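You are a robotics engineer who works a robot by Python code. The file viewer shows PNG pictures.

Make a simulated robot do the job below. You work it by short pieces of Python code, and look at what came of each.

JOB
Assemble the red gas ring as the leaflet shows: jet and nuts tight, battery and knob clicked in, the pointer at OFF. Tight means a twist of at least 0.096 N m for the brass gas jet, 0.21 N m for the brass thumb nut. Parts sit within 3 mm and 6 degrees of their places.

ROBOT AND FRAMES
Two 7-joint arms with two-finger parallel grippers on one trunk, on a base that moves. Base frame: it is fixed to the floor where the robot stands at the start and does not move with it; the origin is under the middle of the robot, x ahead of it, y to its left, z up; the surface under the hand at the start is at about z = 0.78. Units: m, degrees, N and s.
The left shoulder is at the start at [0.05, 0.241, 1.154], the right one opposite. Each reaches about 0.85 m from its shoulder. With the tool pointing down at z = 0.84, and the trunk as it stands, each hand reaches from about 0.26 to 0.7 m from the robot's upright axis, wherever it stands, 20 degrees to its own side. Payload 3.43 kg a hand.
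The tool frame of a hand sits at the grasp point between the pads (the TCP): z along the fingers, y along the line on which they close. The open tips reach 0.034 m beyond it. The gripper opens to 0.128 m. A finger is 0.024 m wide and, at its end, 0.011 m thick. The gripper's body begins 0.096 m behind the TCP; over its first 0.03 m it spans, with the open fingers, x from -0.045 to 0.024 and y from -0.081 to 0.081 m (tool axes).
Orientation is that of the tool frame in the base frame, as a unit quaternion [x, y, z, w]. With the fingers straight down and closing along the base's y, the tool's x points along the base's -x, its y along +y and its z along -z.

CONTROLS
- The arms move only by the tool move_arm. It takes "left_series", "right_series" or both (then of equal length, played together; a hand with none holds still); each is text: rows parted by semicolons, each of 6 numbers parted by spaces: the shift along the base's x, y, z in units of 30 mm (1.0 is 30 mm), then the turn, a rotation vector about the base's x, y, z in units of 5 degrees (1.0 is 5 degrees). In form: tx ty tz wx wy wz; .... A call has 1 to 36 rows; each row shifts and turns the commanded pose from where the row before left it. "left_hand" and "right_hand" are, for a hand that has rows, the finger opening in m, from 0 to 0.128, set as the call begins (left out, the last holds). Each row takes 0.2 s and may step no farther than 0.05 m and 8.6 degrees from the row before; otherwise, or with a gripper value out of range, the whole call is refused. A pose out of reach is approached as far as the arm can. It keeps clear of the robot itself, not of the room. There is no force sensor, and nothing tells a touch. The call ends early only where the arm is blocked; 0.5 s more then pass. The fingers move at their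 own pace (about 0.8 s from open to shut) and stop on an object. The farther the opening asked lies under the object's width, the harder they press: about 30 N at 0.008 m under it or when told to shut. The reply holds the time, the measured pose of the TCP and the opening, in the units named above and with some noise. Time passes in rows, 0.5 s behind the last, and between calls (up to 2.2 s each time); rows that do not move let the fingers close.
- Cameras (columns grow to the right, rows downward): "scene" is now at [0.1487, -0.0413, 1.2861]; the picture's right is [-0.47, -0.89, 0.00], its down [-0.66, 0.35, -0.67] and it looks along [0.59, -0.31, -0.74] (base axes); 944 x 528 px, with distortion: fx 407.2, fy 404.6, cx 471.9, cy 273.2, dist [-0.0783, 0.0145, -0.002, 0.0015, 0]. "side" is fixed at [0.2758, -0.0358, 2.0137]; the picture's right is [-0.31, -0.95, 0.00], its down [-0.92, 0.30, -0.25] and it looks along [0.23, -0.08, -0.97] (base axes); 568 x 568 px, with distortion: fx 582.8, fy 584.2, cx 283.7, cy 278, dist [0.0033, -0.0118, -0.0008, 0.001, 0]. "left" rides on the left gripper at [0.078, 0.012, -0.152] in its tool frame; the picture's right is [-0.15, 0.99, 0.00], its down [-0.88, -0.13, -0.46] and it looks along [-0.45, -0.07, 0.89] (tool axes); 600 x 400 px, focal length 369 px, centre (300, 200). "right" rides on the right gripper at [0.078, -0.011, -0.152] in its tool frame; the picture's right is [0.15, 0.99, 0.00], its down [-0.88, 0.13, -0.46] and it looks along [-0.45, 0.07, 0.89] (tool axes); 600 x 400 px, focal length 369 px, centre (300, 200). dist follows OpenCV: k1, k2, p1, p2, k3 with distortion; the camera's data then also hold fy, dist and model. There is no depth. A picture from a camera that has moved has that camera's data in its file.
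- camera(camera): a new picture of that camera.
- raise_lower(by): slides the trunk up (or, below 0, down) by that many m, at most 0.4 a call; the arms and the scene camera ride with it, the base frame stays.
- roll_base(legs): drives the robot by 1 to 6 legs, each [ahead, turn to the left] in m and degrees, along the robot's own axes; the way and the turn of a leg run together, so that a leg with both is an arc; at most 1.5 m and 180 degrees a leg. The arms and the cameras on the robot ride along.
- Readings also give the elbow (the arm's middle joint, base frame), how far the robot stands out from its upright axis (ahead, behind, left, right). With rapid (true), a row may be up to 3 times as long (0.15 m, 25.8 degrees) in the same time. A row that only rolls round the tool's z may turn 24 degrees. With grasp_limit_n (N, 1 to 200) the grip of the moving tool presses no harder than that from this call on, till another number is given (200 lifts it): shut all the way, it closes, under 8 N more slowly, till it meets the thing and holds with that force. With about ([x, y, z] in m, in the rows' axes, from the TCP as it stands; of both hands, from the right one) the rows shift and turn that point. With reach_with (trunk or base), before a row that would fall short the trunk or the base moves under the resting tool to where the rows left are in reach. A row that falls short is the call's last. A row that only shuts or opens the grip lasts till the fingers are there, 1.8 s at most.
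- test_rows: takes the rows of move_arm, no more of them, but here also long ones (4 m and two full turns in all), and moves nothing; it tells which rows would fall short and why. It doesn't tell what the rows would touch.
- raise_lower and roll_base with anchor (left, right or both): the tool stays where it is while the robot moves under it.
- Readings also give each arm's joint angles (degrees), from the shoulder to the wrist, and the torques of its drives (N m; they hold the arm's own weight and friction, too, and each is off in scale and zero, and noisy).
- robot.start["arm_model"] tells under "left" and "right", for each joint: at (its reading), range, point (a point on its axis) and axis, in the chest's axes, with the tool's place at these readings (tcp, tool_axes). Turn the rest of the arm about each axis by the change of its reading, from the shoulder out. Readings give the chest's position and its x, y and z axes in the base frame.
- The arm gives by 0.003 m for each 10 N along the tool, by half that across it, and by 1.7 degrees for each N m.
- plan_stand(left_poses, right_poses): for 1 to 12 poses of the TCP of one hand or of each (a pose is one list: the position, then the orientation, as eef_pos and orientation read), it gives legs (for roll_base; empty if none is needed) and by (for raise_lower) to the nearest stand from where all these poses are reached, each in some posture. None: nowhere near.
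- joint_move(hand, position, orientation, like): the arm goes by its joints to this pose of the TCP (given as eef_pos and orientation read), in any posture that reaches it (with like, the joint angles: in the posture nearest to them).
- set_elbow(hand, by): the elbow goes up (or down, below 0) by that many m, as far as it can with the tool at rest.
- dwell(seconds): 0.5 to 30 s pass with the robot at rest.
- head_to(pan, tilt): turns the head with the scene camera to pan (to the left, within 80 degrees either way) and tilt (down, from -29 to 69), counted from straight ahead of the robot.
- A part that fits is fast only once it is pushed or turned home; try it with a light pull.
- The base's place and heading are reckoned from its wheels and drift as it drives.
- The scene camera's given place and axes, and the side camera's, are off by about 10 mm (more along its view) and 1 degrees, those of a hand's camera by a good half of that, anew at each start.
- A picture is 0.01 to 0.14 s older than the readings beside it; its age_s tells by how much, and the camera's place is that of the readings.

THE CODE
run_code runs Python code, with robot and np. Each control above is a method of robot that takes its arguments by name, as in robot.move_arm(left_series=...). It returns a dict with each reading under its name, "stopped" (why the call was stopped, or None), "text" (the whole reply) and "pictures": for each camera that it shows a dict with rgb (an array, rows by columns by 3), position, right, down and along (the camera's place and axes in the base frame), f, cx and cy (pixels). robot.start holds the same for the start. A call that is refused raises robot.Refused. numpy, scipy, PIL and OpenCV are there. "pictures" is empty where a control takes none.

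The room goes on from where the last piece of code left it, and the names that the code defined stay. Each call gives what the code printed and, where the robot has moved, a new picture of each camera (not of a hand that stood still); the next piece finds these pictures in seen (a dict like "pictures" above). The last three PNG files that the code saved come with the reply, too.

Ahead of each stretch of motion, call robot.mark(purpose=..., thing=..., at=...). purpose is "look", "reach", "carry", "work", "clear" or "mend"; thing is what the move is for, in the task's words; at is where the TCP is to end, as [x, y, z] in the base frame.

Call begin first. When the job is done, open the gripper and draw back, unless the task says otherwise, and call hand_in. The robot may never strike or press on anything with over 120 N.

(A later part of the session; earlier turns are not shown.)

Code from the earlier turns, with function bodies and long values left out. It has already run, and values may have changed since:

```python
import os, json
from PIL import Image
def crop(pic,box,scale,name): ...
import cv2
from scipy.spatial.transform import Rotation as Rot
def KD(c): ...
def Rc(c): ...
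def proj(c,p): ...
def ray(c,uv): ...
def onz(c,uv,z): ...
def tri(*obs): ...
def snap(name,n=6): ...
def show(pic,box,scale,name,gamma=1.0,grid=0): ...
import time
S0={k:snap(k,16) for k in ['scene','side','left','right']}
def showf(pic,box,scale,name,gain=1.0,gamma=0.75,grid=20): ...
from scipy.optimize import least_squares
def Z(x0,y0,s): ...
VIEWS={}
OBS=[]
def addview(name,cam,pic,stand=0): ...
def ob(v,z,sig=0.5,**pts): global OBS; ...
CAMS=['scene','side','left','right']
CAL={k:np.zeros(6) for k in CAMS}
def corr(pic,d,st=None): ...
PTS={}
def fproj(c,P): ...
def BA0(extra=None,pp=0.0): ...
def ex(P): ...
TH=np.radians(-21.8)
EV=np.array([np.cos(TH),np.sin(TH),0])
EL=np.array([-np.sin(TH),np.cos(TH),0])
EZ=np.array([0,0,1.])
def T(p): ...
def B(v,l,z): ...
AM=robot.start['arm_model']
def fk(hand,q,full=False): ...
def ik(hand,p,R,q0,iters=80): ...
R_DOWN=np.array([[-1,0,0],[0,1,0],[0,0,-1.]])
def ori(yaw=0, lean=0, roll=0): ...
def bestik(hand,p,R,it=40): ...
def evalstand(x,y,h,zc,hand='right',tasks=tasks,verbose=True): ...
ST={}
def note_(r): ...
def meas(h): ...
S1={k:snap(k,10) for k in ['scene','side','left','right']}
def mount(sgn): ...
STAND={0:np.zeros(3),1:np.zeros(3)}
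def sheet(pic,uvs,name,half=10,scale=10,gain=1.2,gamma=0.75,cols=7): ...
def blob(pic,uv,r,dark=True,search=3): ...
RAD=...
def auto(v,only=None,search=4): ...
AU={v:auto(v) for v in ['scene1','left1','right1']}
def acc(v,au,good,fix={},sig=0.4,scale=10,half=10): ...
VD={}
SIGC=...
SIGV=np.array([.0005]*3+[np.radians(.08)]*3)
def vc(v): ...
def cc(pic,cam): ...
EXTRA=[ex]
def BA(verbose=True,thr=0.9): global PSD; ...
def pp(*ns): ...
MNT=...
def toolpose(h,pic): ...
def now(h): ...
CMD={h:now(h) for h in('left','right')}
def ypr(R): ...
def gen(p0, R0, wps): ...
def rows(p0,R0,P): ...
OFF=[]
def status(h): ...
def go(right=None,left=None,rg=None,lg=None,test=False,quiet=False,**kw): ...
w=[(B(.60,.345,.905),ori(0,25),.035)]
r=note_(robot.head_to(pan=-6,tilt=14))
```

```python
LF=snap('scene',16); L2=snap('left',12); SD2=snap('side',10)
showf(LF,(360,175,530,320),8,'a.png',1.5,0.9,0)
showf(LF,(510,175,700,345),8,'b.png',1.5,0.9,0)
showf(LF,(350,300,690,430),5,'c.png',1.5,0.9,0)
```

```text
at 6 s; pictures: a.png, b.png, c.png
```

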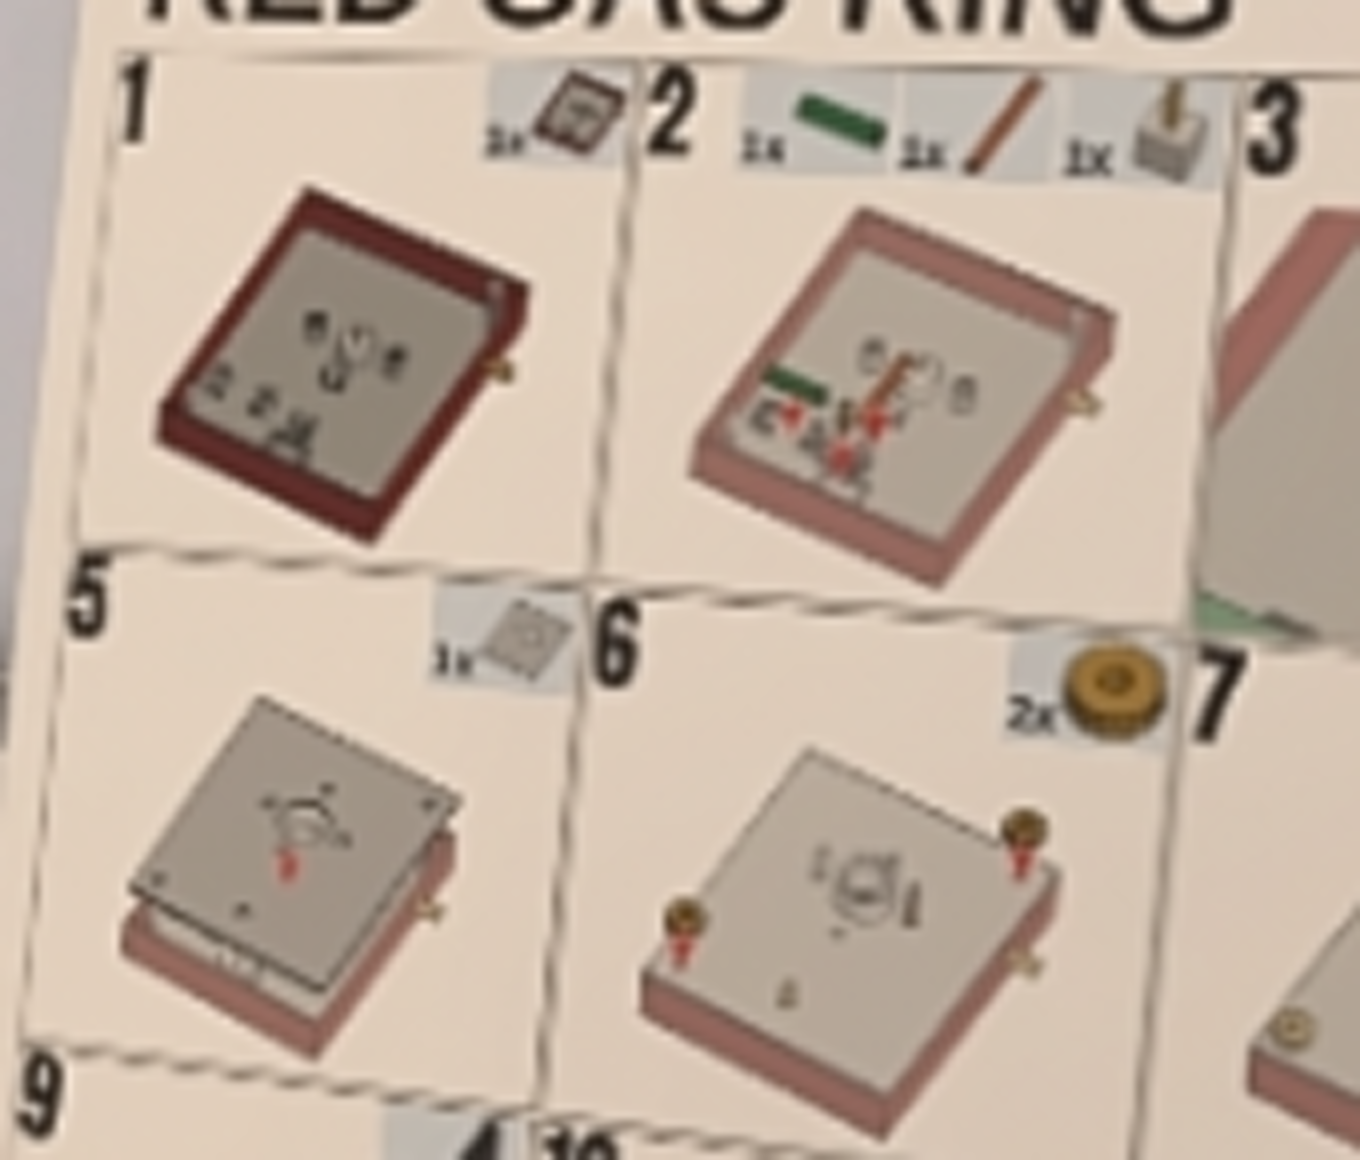

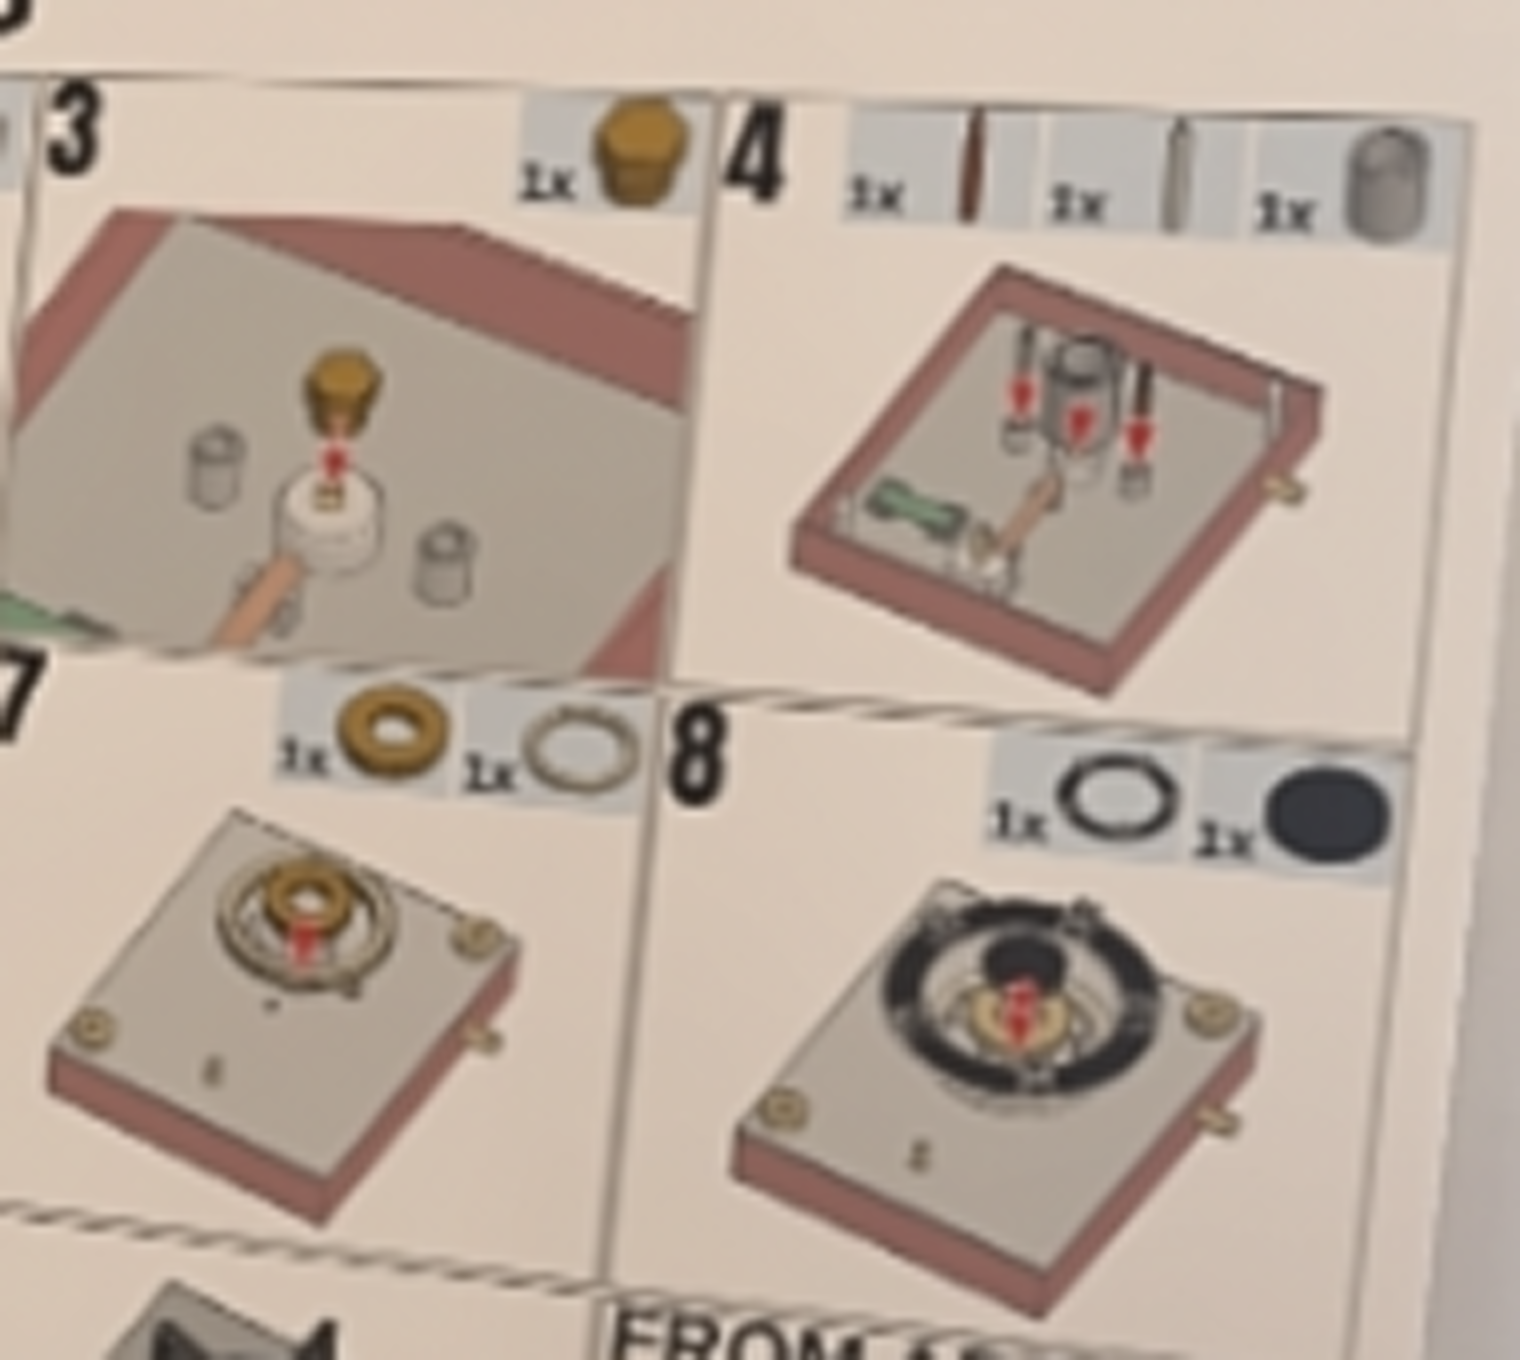

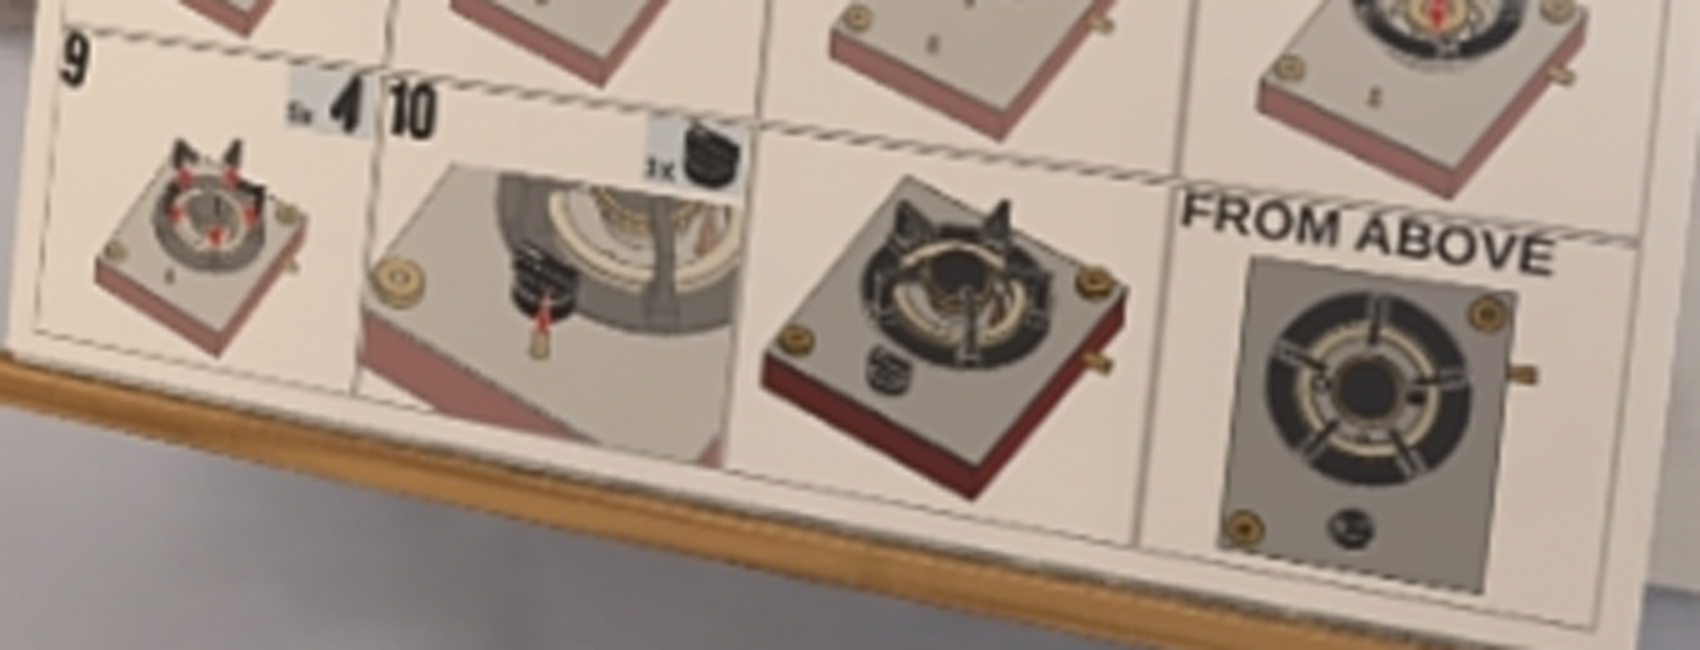

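```python
showf(L2,(170,115,290,225),11,'a.png',1.5,0.9,10)
showf(L2,(0,0,440,280),3.5,'b.png',1.5,0.8,20)
showf(SD2,(270,295,335,345),16,'c.png',1.5,0.8,10)
```

```text
at 6 s; pictures: a.png, b.png, c.png
```

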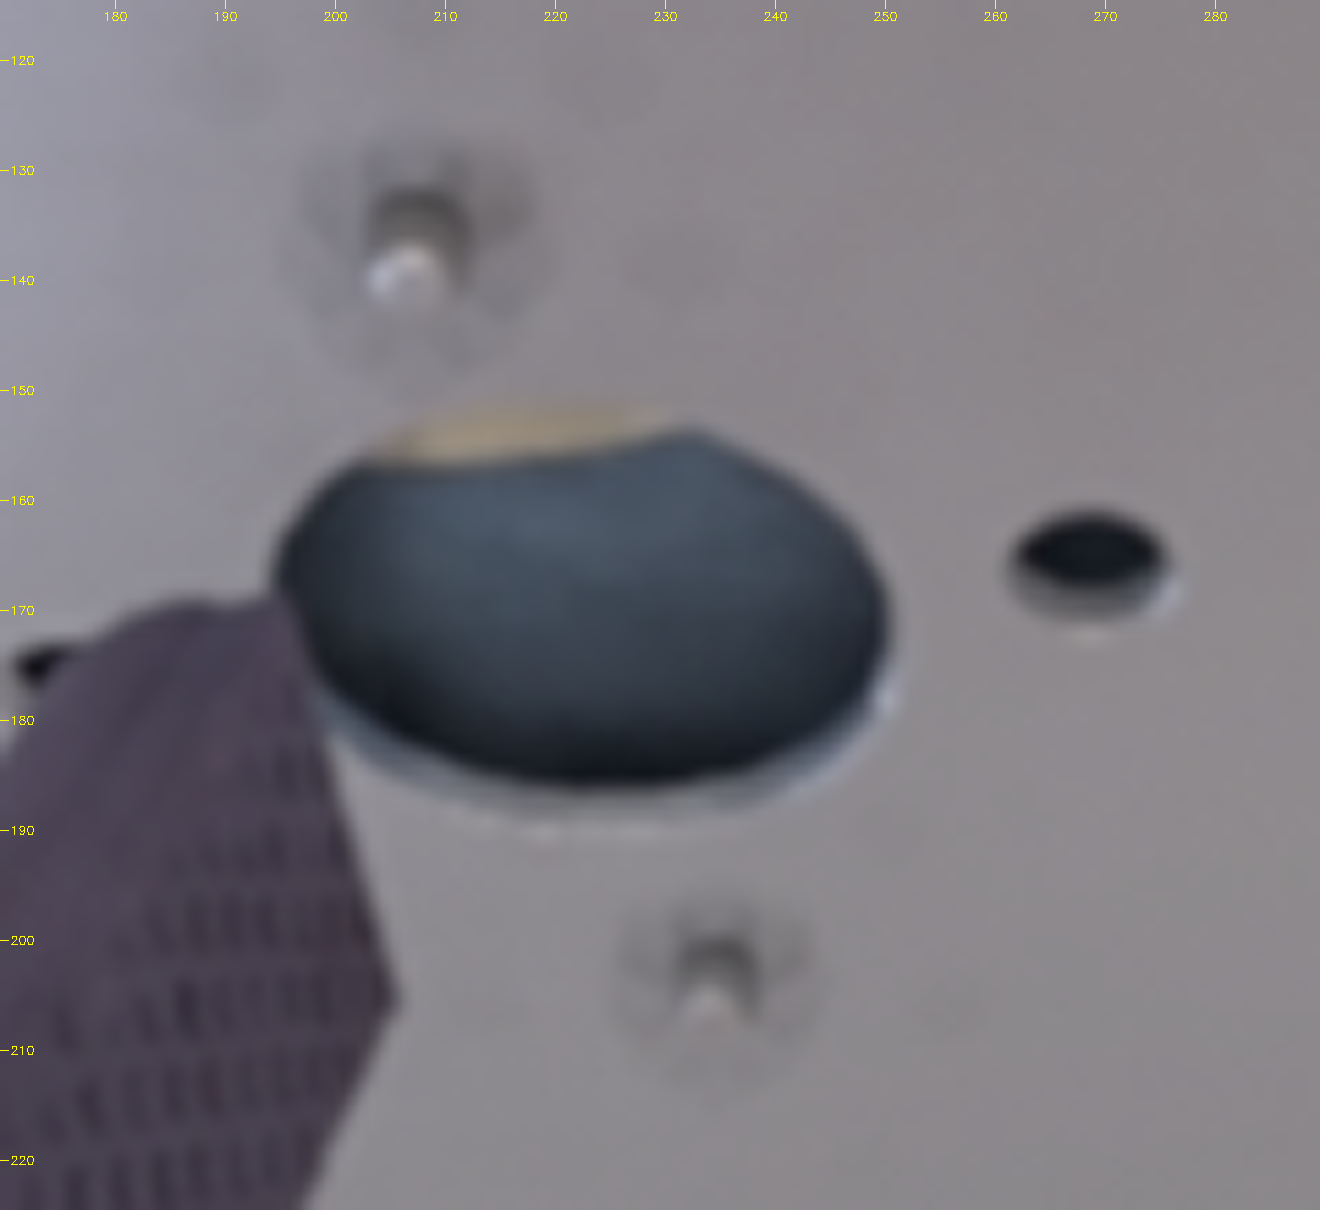

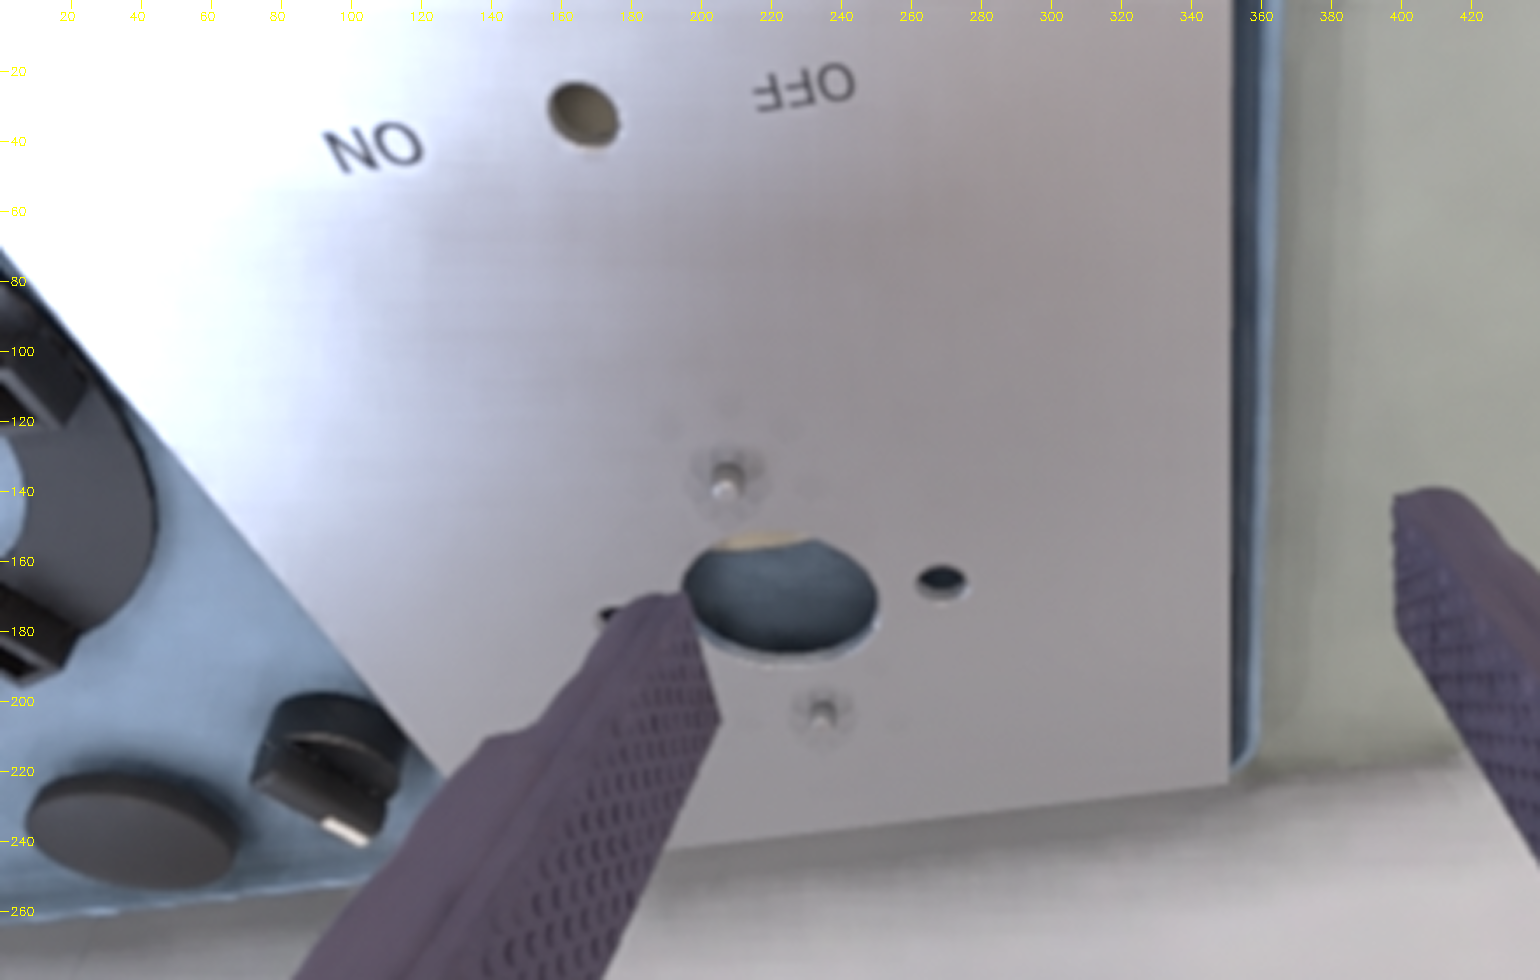

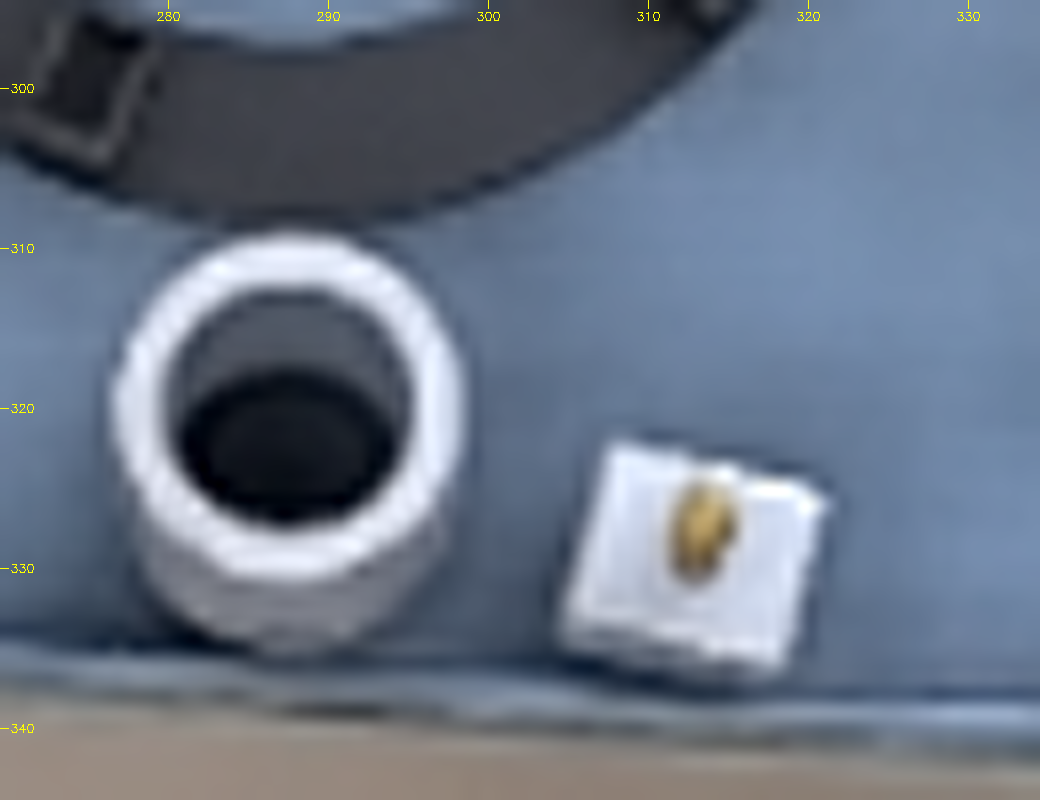

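```python
def mosaic(items,name):
    ims=[]
    for pic,box,s,gain in items:
        showf(pic,box,s,'t.png',gain,0.7,10); ims.append(np.array(Image.open('t.png')))
    H=max(i.shape[0] for i in ims)
    Image.fromarray(np.hstack([np.pad(i,((0,H-i.shape[0]),(0,4),(0,0))) for i in ims])).save(name); os.remove('t.png')
mosaic([(S1['right'],(140,125,200,195),12,1.4),(S1['right'],(400,160,460,230),12,1.4)],'a.png')
mosaic([(S0['left'],(150,155,210,225),12,1.4),(S1['left'],(400,125,460,195),12,1.4)],'b.png')
mosaic([(L2,(160,155,220,225),12,1.6),(L2,(385,125,445,195),12,1.6)],'c.png')
def toolcam(h,d=None):
    pos,Rm=MNT[h]; c=dict(position=pos,right=Rm[0],down=Rm[1],along=Rm[2],f=369.2,cx=300.,cy=200.)
    return corr(c,CAL[h] if d is None else d)
for h,g in(('right',.128),('left',.128),('left',.110)):
    print(h,g,np.round(fproj(toolcam(h),np.array([[.012,-g/2,.034],[-.012,-g/2,.034],[.012,g/2,.034],[-.012,g/2,.034]])),1).tolist())
```

```text
right 0.128 [[186.1, 133.0], [185.9, 174.7], [422.8, 166.2], [410.4, 204.5]]
left 0.128 [[175.2, 164.6], [187.5, 203.3], [412.6, 132.0], [412.6, 173.7]]
left 0.11 [[191.4, 162.4], [202.9, 201.3], [395.4, 134.4], [396.3, 175.9]]
at 6 s; pictures: a.png, b.png, c.png
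```

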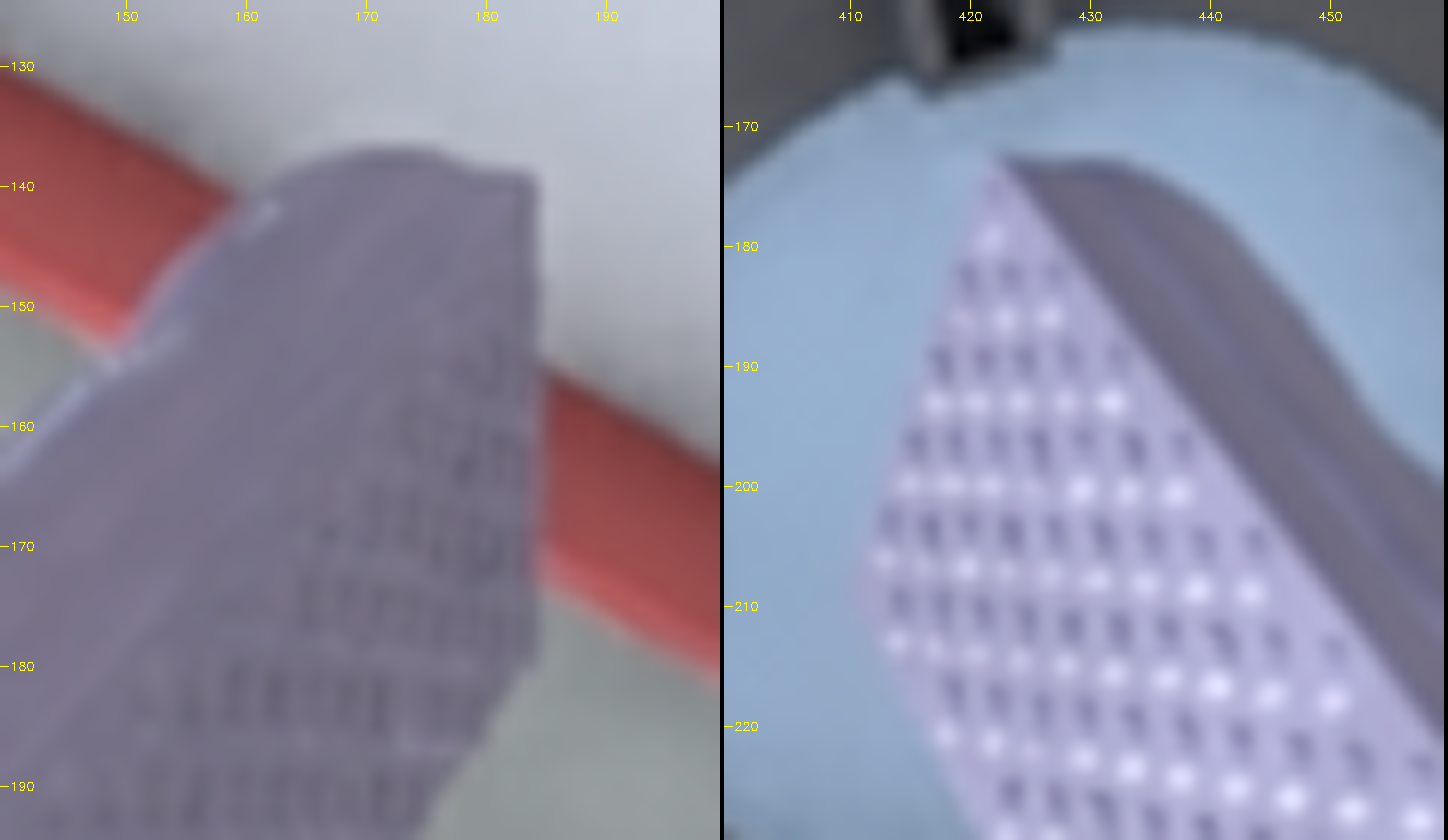

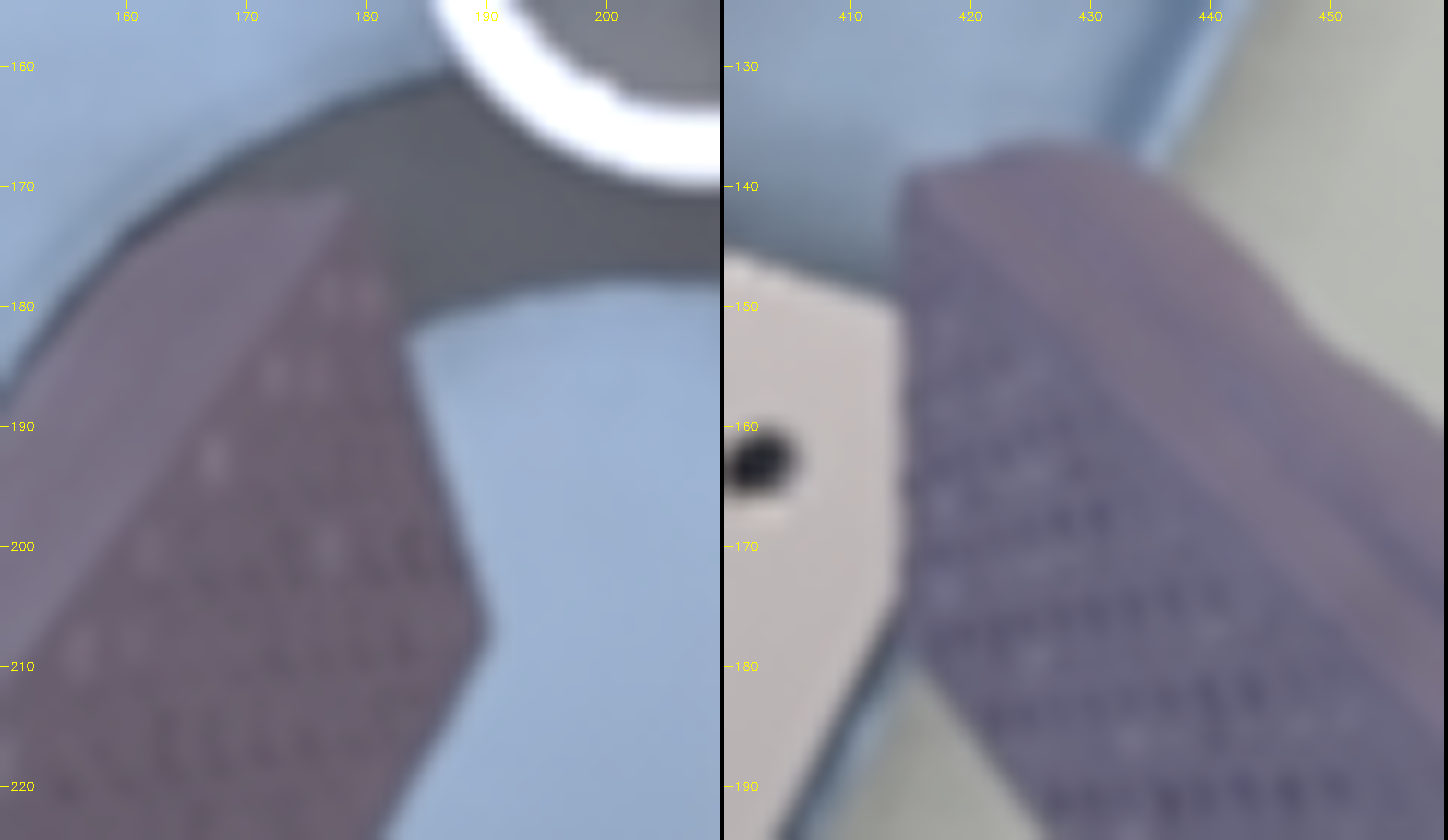

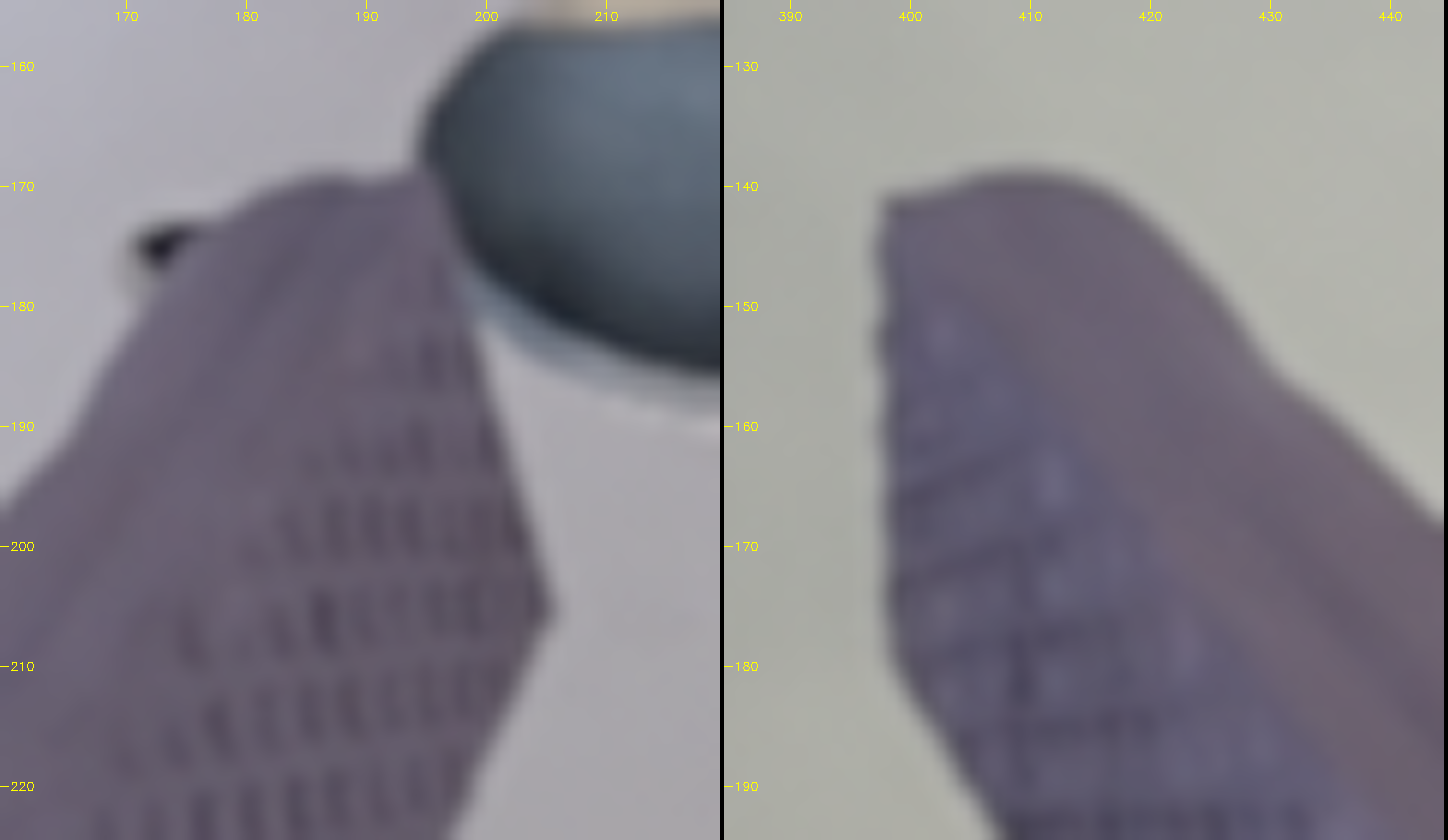

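```python
FING=[('right',.128,[(184.2,138.8),(184.4,179.8),(422.3,171.8),(410.4,209.0)]),('left',.128,[(179,170),(190.8,207.6),(414.1,138.5),(414.5,178.3)]),('left',.110,[(195.3,168.3),(205.9,205.6),(397.5,141.0),(398.3,179.8)])]
FP=np.array([.0115,.034,0.,0.]); FP0=FP.copy(); FS=np.array([.001,.0007,.0007,.0004])
def fpts(g,fp):
    a,zt,dg,dx=fp; g=g+dg
    return np.array([[a+dx,-g/2,zt],[-a+dx,-g/2,zt],[a+dx,g/2,zt],[-a+dx,g/2,zt]])
def BA(verbose=True,thr=1.0):
    global FP,PSD
    names=sorted({o[1] for o in OBS if sum(q[1]==o[1] for q in OBS)>1})
    obs=[o for o in OBS if o[1] in names]; vs=[v for v in VIEWS if any(o[0]==v for o in obs)]
    X0=np.array([PTS[n] if n in PTS else tri(*[(vc(o[0]),o[2]) for o in obs if o[1]==n])[0] for n in names])
    pv={v:([names.index(o[1]) for o in obs if o[0]==v],np.array([o[2] for o in obs if o[0]==v]),np.array([o[3] for o in obs if o[0]==v])[:,None]) for v in vs}
    nv=len(vs); oX=31+6*nv
    base={v:(VIEWS[v]['pic']['position'],Rc(VIEWS[v]['pic']),{k:VIEWS[v]['pic'][k] for k in('f','fy','cx','cy','dist') if k in VIEWS[v]['pic']}) for v in vs}
    def res(x):
        cal={k:x[6*i:6*i+6] for i,k in enumerate(CAMS)}; st=x[24:27]; fp=x[27:31]; X=x[oX:].reshape(-1,3); r=[]
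        Q=cv2.Rodrigues(np.array([0,0,st[2]]))[0]
        for i,v in enumerate(vs):
            V=VIEWS[v]; d=x[31+6*i:37+6*i]; dd=cal[V['cam']]+d; p,R,c=base[v]
            p=p+R.T@dd[:3]; R=cv2.Rodrigues(dd[3:].copy())[0]@R
            if V['stand']==0 or V['cam']=='side': p=Q@p+[st[0],st[1],0]; R=R@Q.T
            c=dict(c,position=p,right=R[0],down=R[1],along=R[2])
            r.append(((fproj(c,X[pv[v][0]])-pv[v][1])/pv[v][2]).ravel()); r.append(d/SIGV)
        for k in CAMS: r.append(cal[k]/SIGC[k])
        r.append(st/[.003,.003,.005]); r.append((fp-FP0)/FS)
        for h,g,uv in FING: r.append((fproj(toolcam(h,cal[h]),fpts(g,fp))-np.array(uv)).ravel()/0.5)
        for e in EXTRA: r.append(e(dict(zip(names,X))))
        return np.concatenate(r)
    x0=np.r_[np.concatenate([CAL[k] for k in CAMS]),STAND[0],FP,np.concatenate([VD.get(v,np.zeros(6)) for v in vs]),X0.ravel()]
    s=least_squares(res,x0,loss='soft_l1',f_scale=1.5,x_scale=0.01,max_nfev=15)
    for i,k in enumerate(CAMS): CAL[k]=s.x[6*i:6*i+6]
    STAND[0]=s.x[24:27]; FP=s.x[27:31]
    for i,v in enumerate(vs): VD[v]=s.x[31+6*i:37+6*i]
    PTS.update(dict(zip(names,s.x[oX:].reshape(-1,3))))
    sd_=np.sqrt(np.diag(np.linalg.inv(s.jac.T@s.jac)))
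    if verbose:
        print('cost',round(s.cost,1),len(s.fun),'stand',STAND[0],'FP',FP)
        for i,k in enumerate(CAMS): print(k,np.round(CAL[k][:3]*1000,1),np.round(np.degrees(CAL[k][3:]),2),'+-',np.round(sd_[6*i:6*i+3]*1000,1),np.round(np.degrees(sd_[6*i+3:6*i+6]),2))
        for o in obs:
            e=fproj(vc(o[0]),PTS[o[1]][None])[0]-o[2]
            if np.abs(e).max()>thr: print('  big',o[0],o[1],np.round(e,1))
        for h,g,uv in FING: print('  fing',h,g,np.round(fproj(toolcam(h),fpts(g,FP))-np.array(uv),1).ravel())
    PSD=dict(zip(names,sd_[oX:].reshape(-1,3)))
OBS=[o for o in OBS if not(o[0]=='side0' and o[1]=='bFL')]
addview('left2','left',L2,1)
ob('left2',Z(170,115,11),0.5,pL=(1090,551),pinF=(408,280),pinB=(709,1006))
ob('left2',Z(0,0,3.5),0.6,pSp=(584,114),cBL=(1228,782),cap=(132,830))
ob('side0',Z(130,175,6),0.6,pinF=(388,428),pinB=(409,215))
ob('left0',Z(250,130,7),0.6,pinF=(708,1065))
ob('scene0',Z(190,195,8),0.6,pinF=(749,483),pinB=(830,226))
ob('side0',Z(270,295,16),0.4,tube=(288,405),vtop=(708,518))
t0=time.time();BA();print(time.time()-t0); pp()
c=vc('left2'); z=PTS['pL'][2]+.0015; a=Z(170,115,11)
print('hole',[np.round(T(onz(c,a(*q),z))*1000,1) for q in[(272,580),(895,640),(620,823),(520,403),(750,455),(340,735)]])
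a=Z(0,0,3.5); print('edge',[np.round(T(onz(c,a(*q),z))*1000,1) for q in[(1231,20),(1231,400),(1228,780),(0,250),(440,775),(700,847)]])
print('rim',[np.round(T(onz(c,a(*q),0.792))*1000,1) for q in[(1262,20),(1280,20),(1248,700),(1260,700)]])
```

```text
cost 38.5 381 stand [-0.0003  0.0011 -0.0022] FP [ 0.0117  0.0339  0.     -0.0001]
scene [-2.2  9.3 -8.3] [ 0.14 -0.27  0.54] +- [1.4 1.9 1.4] [0.18 0.14 0.11]
side [ 3.  -0.1 10.3] [-0.04 -0.01 -0.98] +- [4.4 5.3 2.4] [0.26 0.21 0.13]
left [-2.8 -1.6 -2.8] [ 0.27 -0.98  0.08] +- [0.7 0.8 1.2] [0.17 0.18 0.08]
right [-3.  -2.9 -0.6] [ 0.35 -0.38 -0.12] +- [0.7 0.8 1.2] [0.17 0.18 0.1 ]
  fing right 0.128 [ 0.3  0.2 -0.1 -0.3  0.   0.1 -0.2 -0. ]
  fing left 0.128 [ 0.1  0.4 -0.1 -0.1  0.4 -0.2 -0.1 -0.1]
  fing left 0.11 [-0.2 -0.1  0.1 -0.1 -0.  -0.4 -0.1  0.5]
3.9962756633758545
bBL [ 718.5 -164.6  825.3] [1.5 1.1 1.7]
bBR [ 718.5 -374.7  825.6] [1.6 1.8 1.9]
bFL [ 468.4 -164.4  825.1] [1.1 0.9 1.7]
bFR [ 468.5 -373.   825.6] [1.2 1.3 1.9]
boss [ 621.5 -269.2  804.6] [1.5 1.3 2.3]
burn [715.9 -10.7 796.7] [2.  1.4 2.7]
cBL [775.7 384.  803.6] [2.1 1.  2. ]
cFL [526.8 389.  801.2] [2.1 1.2 2.8]
cFR [522.4 178.4 802.9] [2.3 0.9 3.6]
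cap [744.8  70.8 793.7] [1.3 1.1 1.7]
ign [687.8 -54.9 844.7] [1.  0.8 1.3]
knobtip [736.2 145.2 805.3] [2.2 1.3 2.9]
nut1 [481.4 336.1 796.3] [1.3 0.9 2.2]
nut2 [487.5 282.2 796.3] [1.1 0.8 1.8]
pBR [753.2 194.5 802.4] [1.3 0.9 1.6]
pFL [545.9 368.2 803.2] [1.5 1.  2.3]
pL [678.4 319.3 801.8] [1.4 0.8 1.7]
pR [676.8 242.9 802.2] [1.7 0.9 2.2]
pSp [559.7 283.3 802.3] [1.  0.7 1.5]
pinB [717.8 280.  807.8] [1.5 1.1 1.7]
pinF [637.1 281.5 807.8] [1.2 0.9 1.6]
postB [ 698.6 -354.1  845.5] [1.3 1.5 1.8]
postF [ 488.  -183.9  846. ] [1.  0.8 1.6]
s1 [662.9  98.9 798.7] [1.1 0.9 1.3]
s2 [635.2  21.1 798.5] [1.  0.9 1.3]
s3 [553.5  23.3 798.6] [1.  0.8 1.3]
s4 [529.9 102.3 799.1] [1.  0.8 1.4]
s5 [598.2 148.5 798.3] [1.2 0.8 1.5]
sockL [ 621.2 -230.9  809.6] [1.2 1.  1.8]
sockR [ 621.1 -307.   809.8] [1.2 1.3 2.1]
stud [ 621.4 -268.9  812.2] [1.4 1.3 2.3]
tube [479.4  73.3 840.6] [1.2 0.9 2.2]
vtop [468.5  20.  839.7] [0.9 0.8 1.3]
hole [array([667.6, 261.1, 803.3]), array([682.8, 303.5, 803.3]), array([699.3, 277.7, 803.3]), array([653.9, 283.6, 803.3]), array([661.9, 297.8, 803.3]), array([684.9, 260.2, 803.3])]
edge [array([560.7, 387.8, 803.3]), array([636.4, 386.8, 803.3]), array([775. , 384.2, 803.3]), array([566.4, 178.9, 803.3]), array([724.6, 174.9, 803.3]), array([774.8, 228.4, 803.3])]
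rim [array([566.9, 394.6, 792. ]), array([567.4, 397.6, 792. ]), array([753.2, 391.9, 792. ]), array([753.9, 395.2, 792. ])]
at 6 s; pictures: none, as the robot has not moved
```

```python
def rect(c,v0,v1,l0,l1,z,res=0.00025,gain=1.3,gamma=0.75,tick=0.01,label=''):
    vs=np.arange(v1,v0,-res); ls=np.arange(l1,l0,-res)
    V,Lg=np.meshgrid(vs,ls,indexing='ij'); P=V[...,None]*EV+Lg[...,None]*EL+z*EZ
    uv=fproj(c,P.reshape(-1,3)).reshape(V.shape+(2,)).astype(np.float32)
    im=cv2.remap(c['f32'].astype(np.float32),uv[...,0],uv[...,1],cv2.INTER_CUBIC)
    im=(np.clip(im*gain/255,0,1)**gamma*255).astype(np.uint8).copy()
    for t in np.arange(np.ceil(l0/tick)*tick,l1,tick):
        X=int(round((l1-t)/res)); cv2.line(im,(X,0),(X,7),(255,255,0),1); cv2.putText(im,'%d'%round(t*1000),(X-14,19),0,0.36,(255,255,0),1)
    for t in np.arange(np.ceil(v0/tick)*tick,v1,tick):
        Y=int(round((v1-t)/res)); cv2.line(im,(0,Y),(7,Y),(255,255,0),1); cv2.putText(im,'%d'%round(t*1000),(9,Y+4),0,0.36,(255,255,0),1)
    if label: cv2.putText(im,label,(40,im.shape[0]-6),0,0.45,(255,255,0),1)
    im[:,-1]=0
    return im
def save(ims,name,cols=None):
    cols=cols or len(ims); ims=list(ims)
    while len(ims)%cols: ims.append(ims[0]*0)
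    Image.fromarray(np.vstack([np.hstack(ims[i:i+cols]) for i in range(0,len(ims),cols)])).save(name)
save([rect(vc(v),.44,.56,.35,.42,.792,label=v) for v in['side0','scene0','scene1','left1','left2']],'a.png')
save([rect(vc(v),.44,.56,-.11,-.04,.792,label=v) for v in['side0','scene0','right0','right1','left0']],'b.png')
save([rect(vc(v),.64,.79,.11,.22,.792,label=v) for v in['side0','scene1','left1']],'c.png')
```

```text
at 6 s; pictures: a.png, b.png, c.png
```

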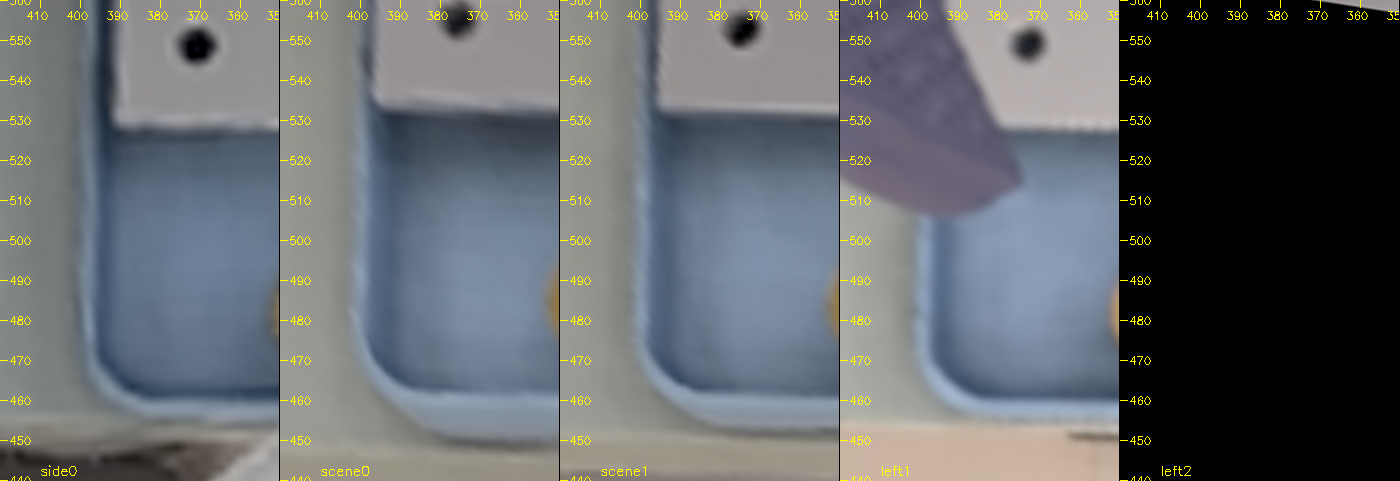

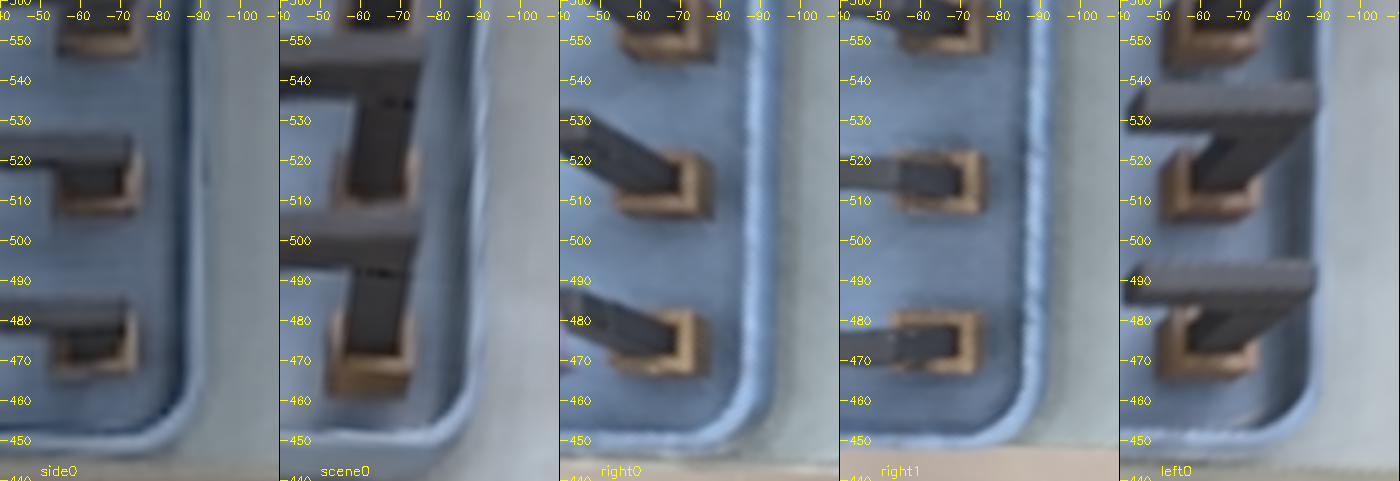

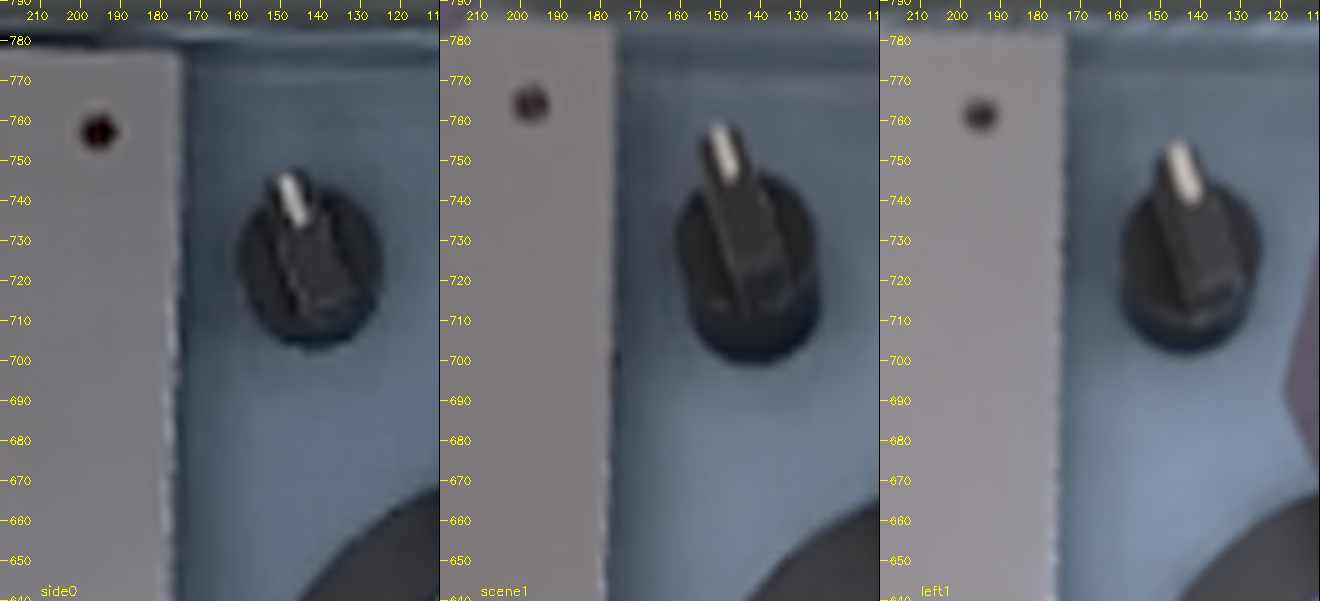

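```python
def mm(v,l,z): return B(v/1000,l/1000,z/1000)
Rg=ori(-1,18); pc=mm(681.5,219,801.8)
pre=pc-Rg[:,2]*0.062
robot.mark(purpose='reach',thing='top plate',at=(pc-Rg[:,2]*.024).tolist())
r=go(left=[(pre,Rg,.028)],lg=0.104)
r=note_(robot.head_to(pan=-20,tilt=52))
L3=snap('left',8); SC3=snap('scene',8)
addview('left3','left',L3,1); addview('scene3','scene',SC3,1)
AU['left3']=auto('left3',['pBR','pFL','pSp','pL','pR']); print({n:np.round(u-proj(vc('left3'),PTS[n]),1).tolist() for n,u in AU['left3'].items()})
save([rect(vc('left3'),.63,.78,.12,.34,.8033,res=.0002,gain=1.5)],'a.png')
```

```text
left TCP [661.3 220.4 860.4] ypr [-1.  17.9  0.1] err [-1.   1.1 -0.4] [0.12 0.13 0.01] read-cam [-0.   0.2  0. ] gap 0.1041 
   q [82.5, -5.6, -100.4, 50.8, -100.1, 62.8, -145.1] tau [23.52, 0.72, 4.84, -0.64, -0.24, -0.11, -0.18] t 7.8
{'pBR': [-2.2, -0.0], 'pL': [-2.9, -0.1], 'pR': [-3.0, -0.5]}
at 9 s; pictures: scene, left, side, a.png
```

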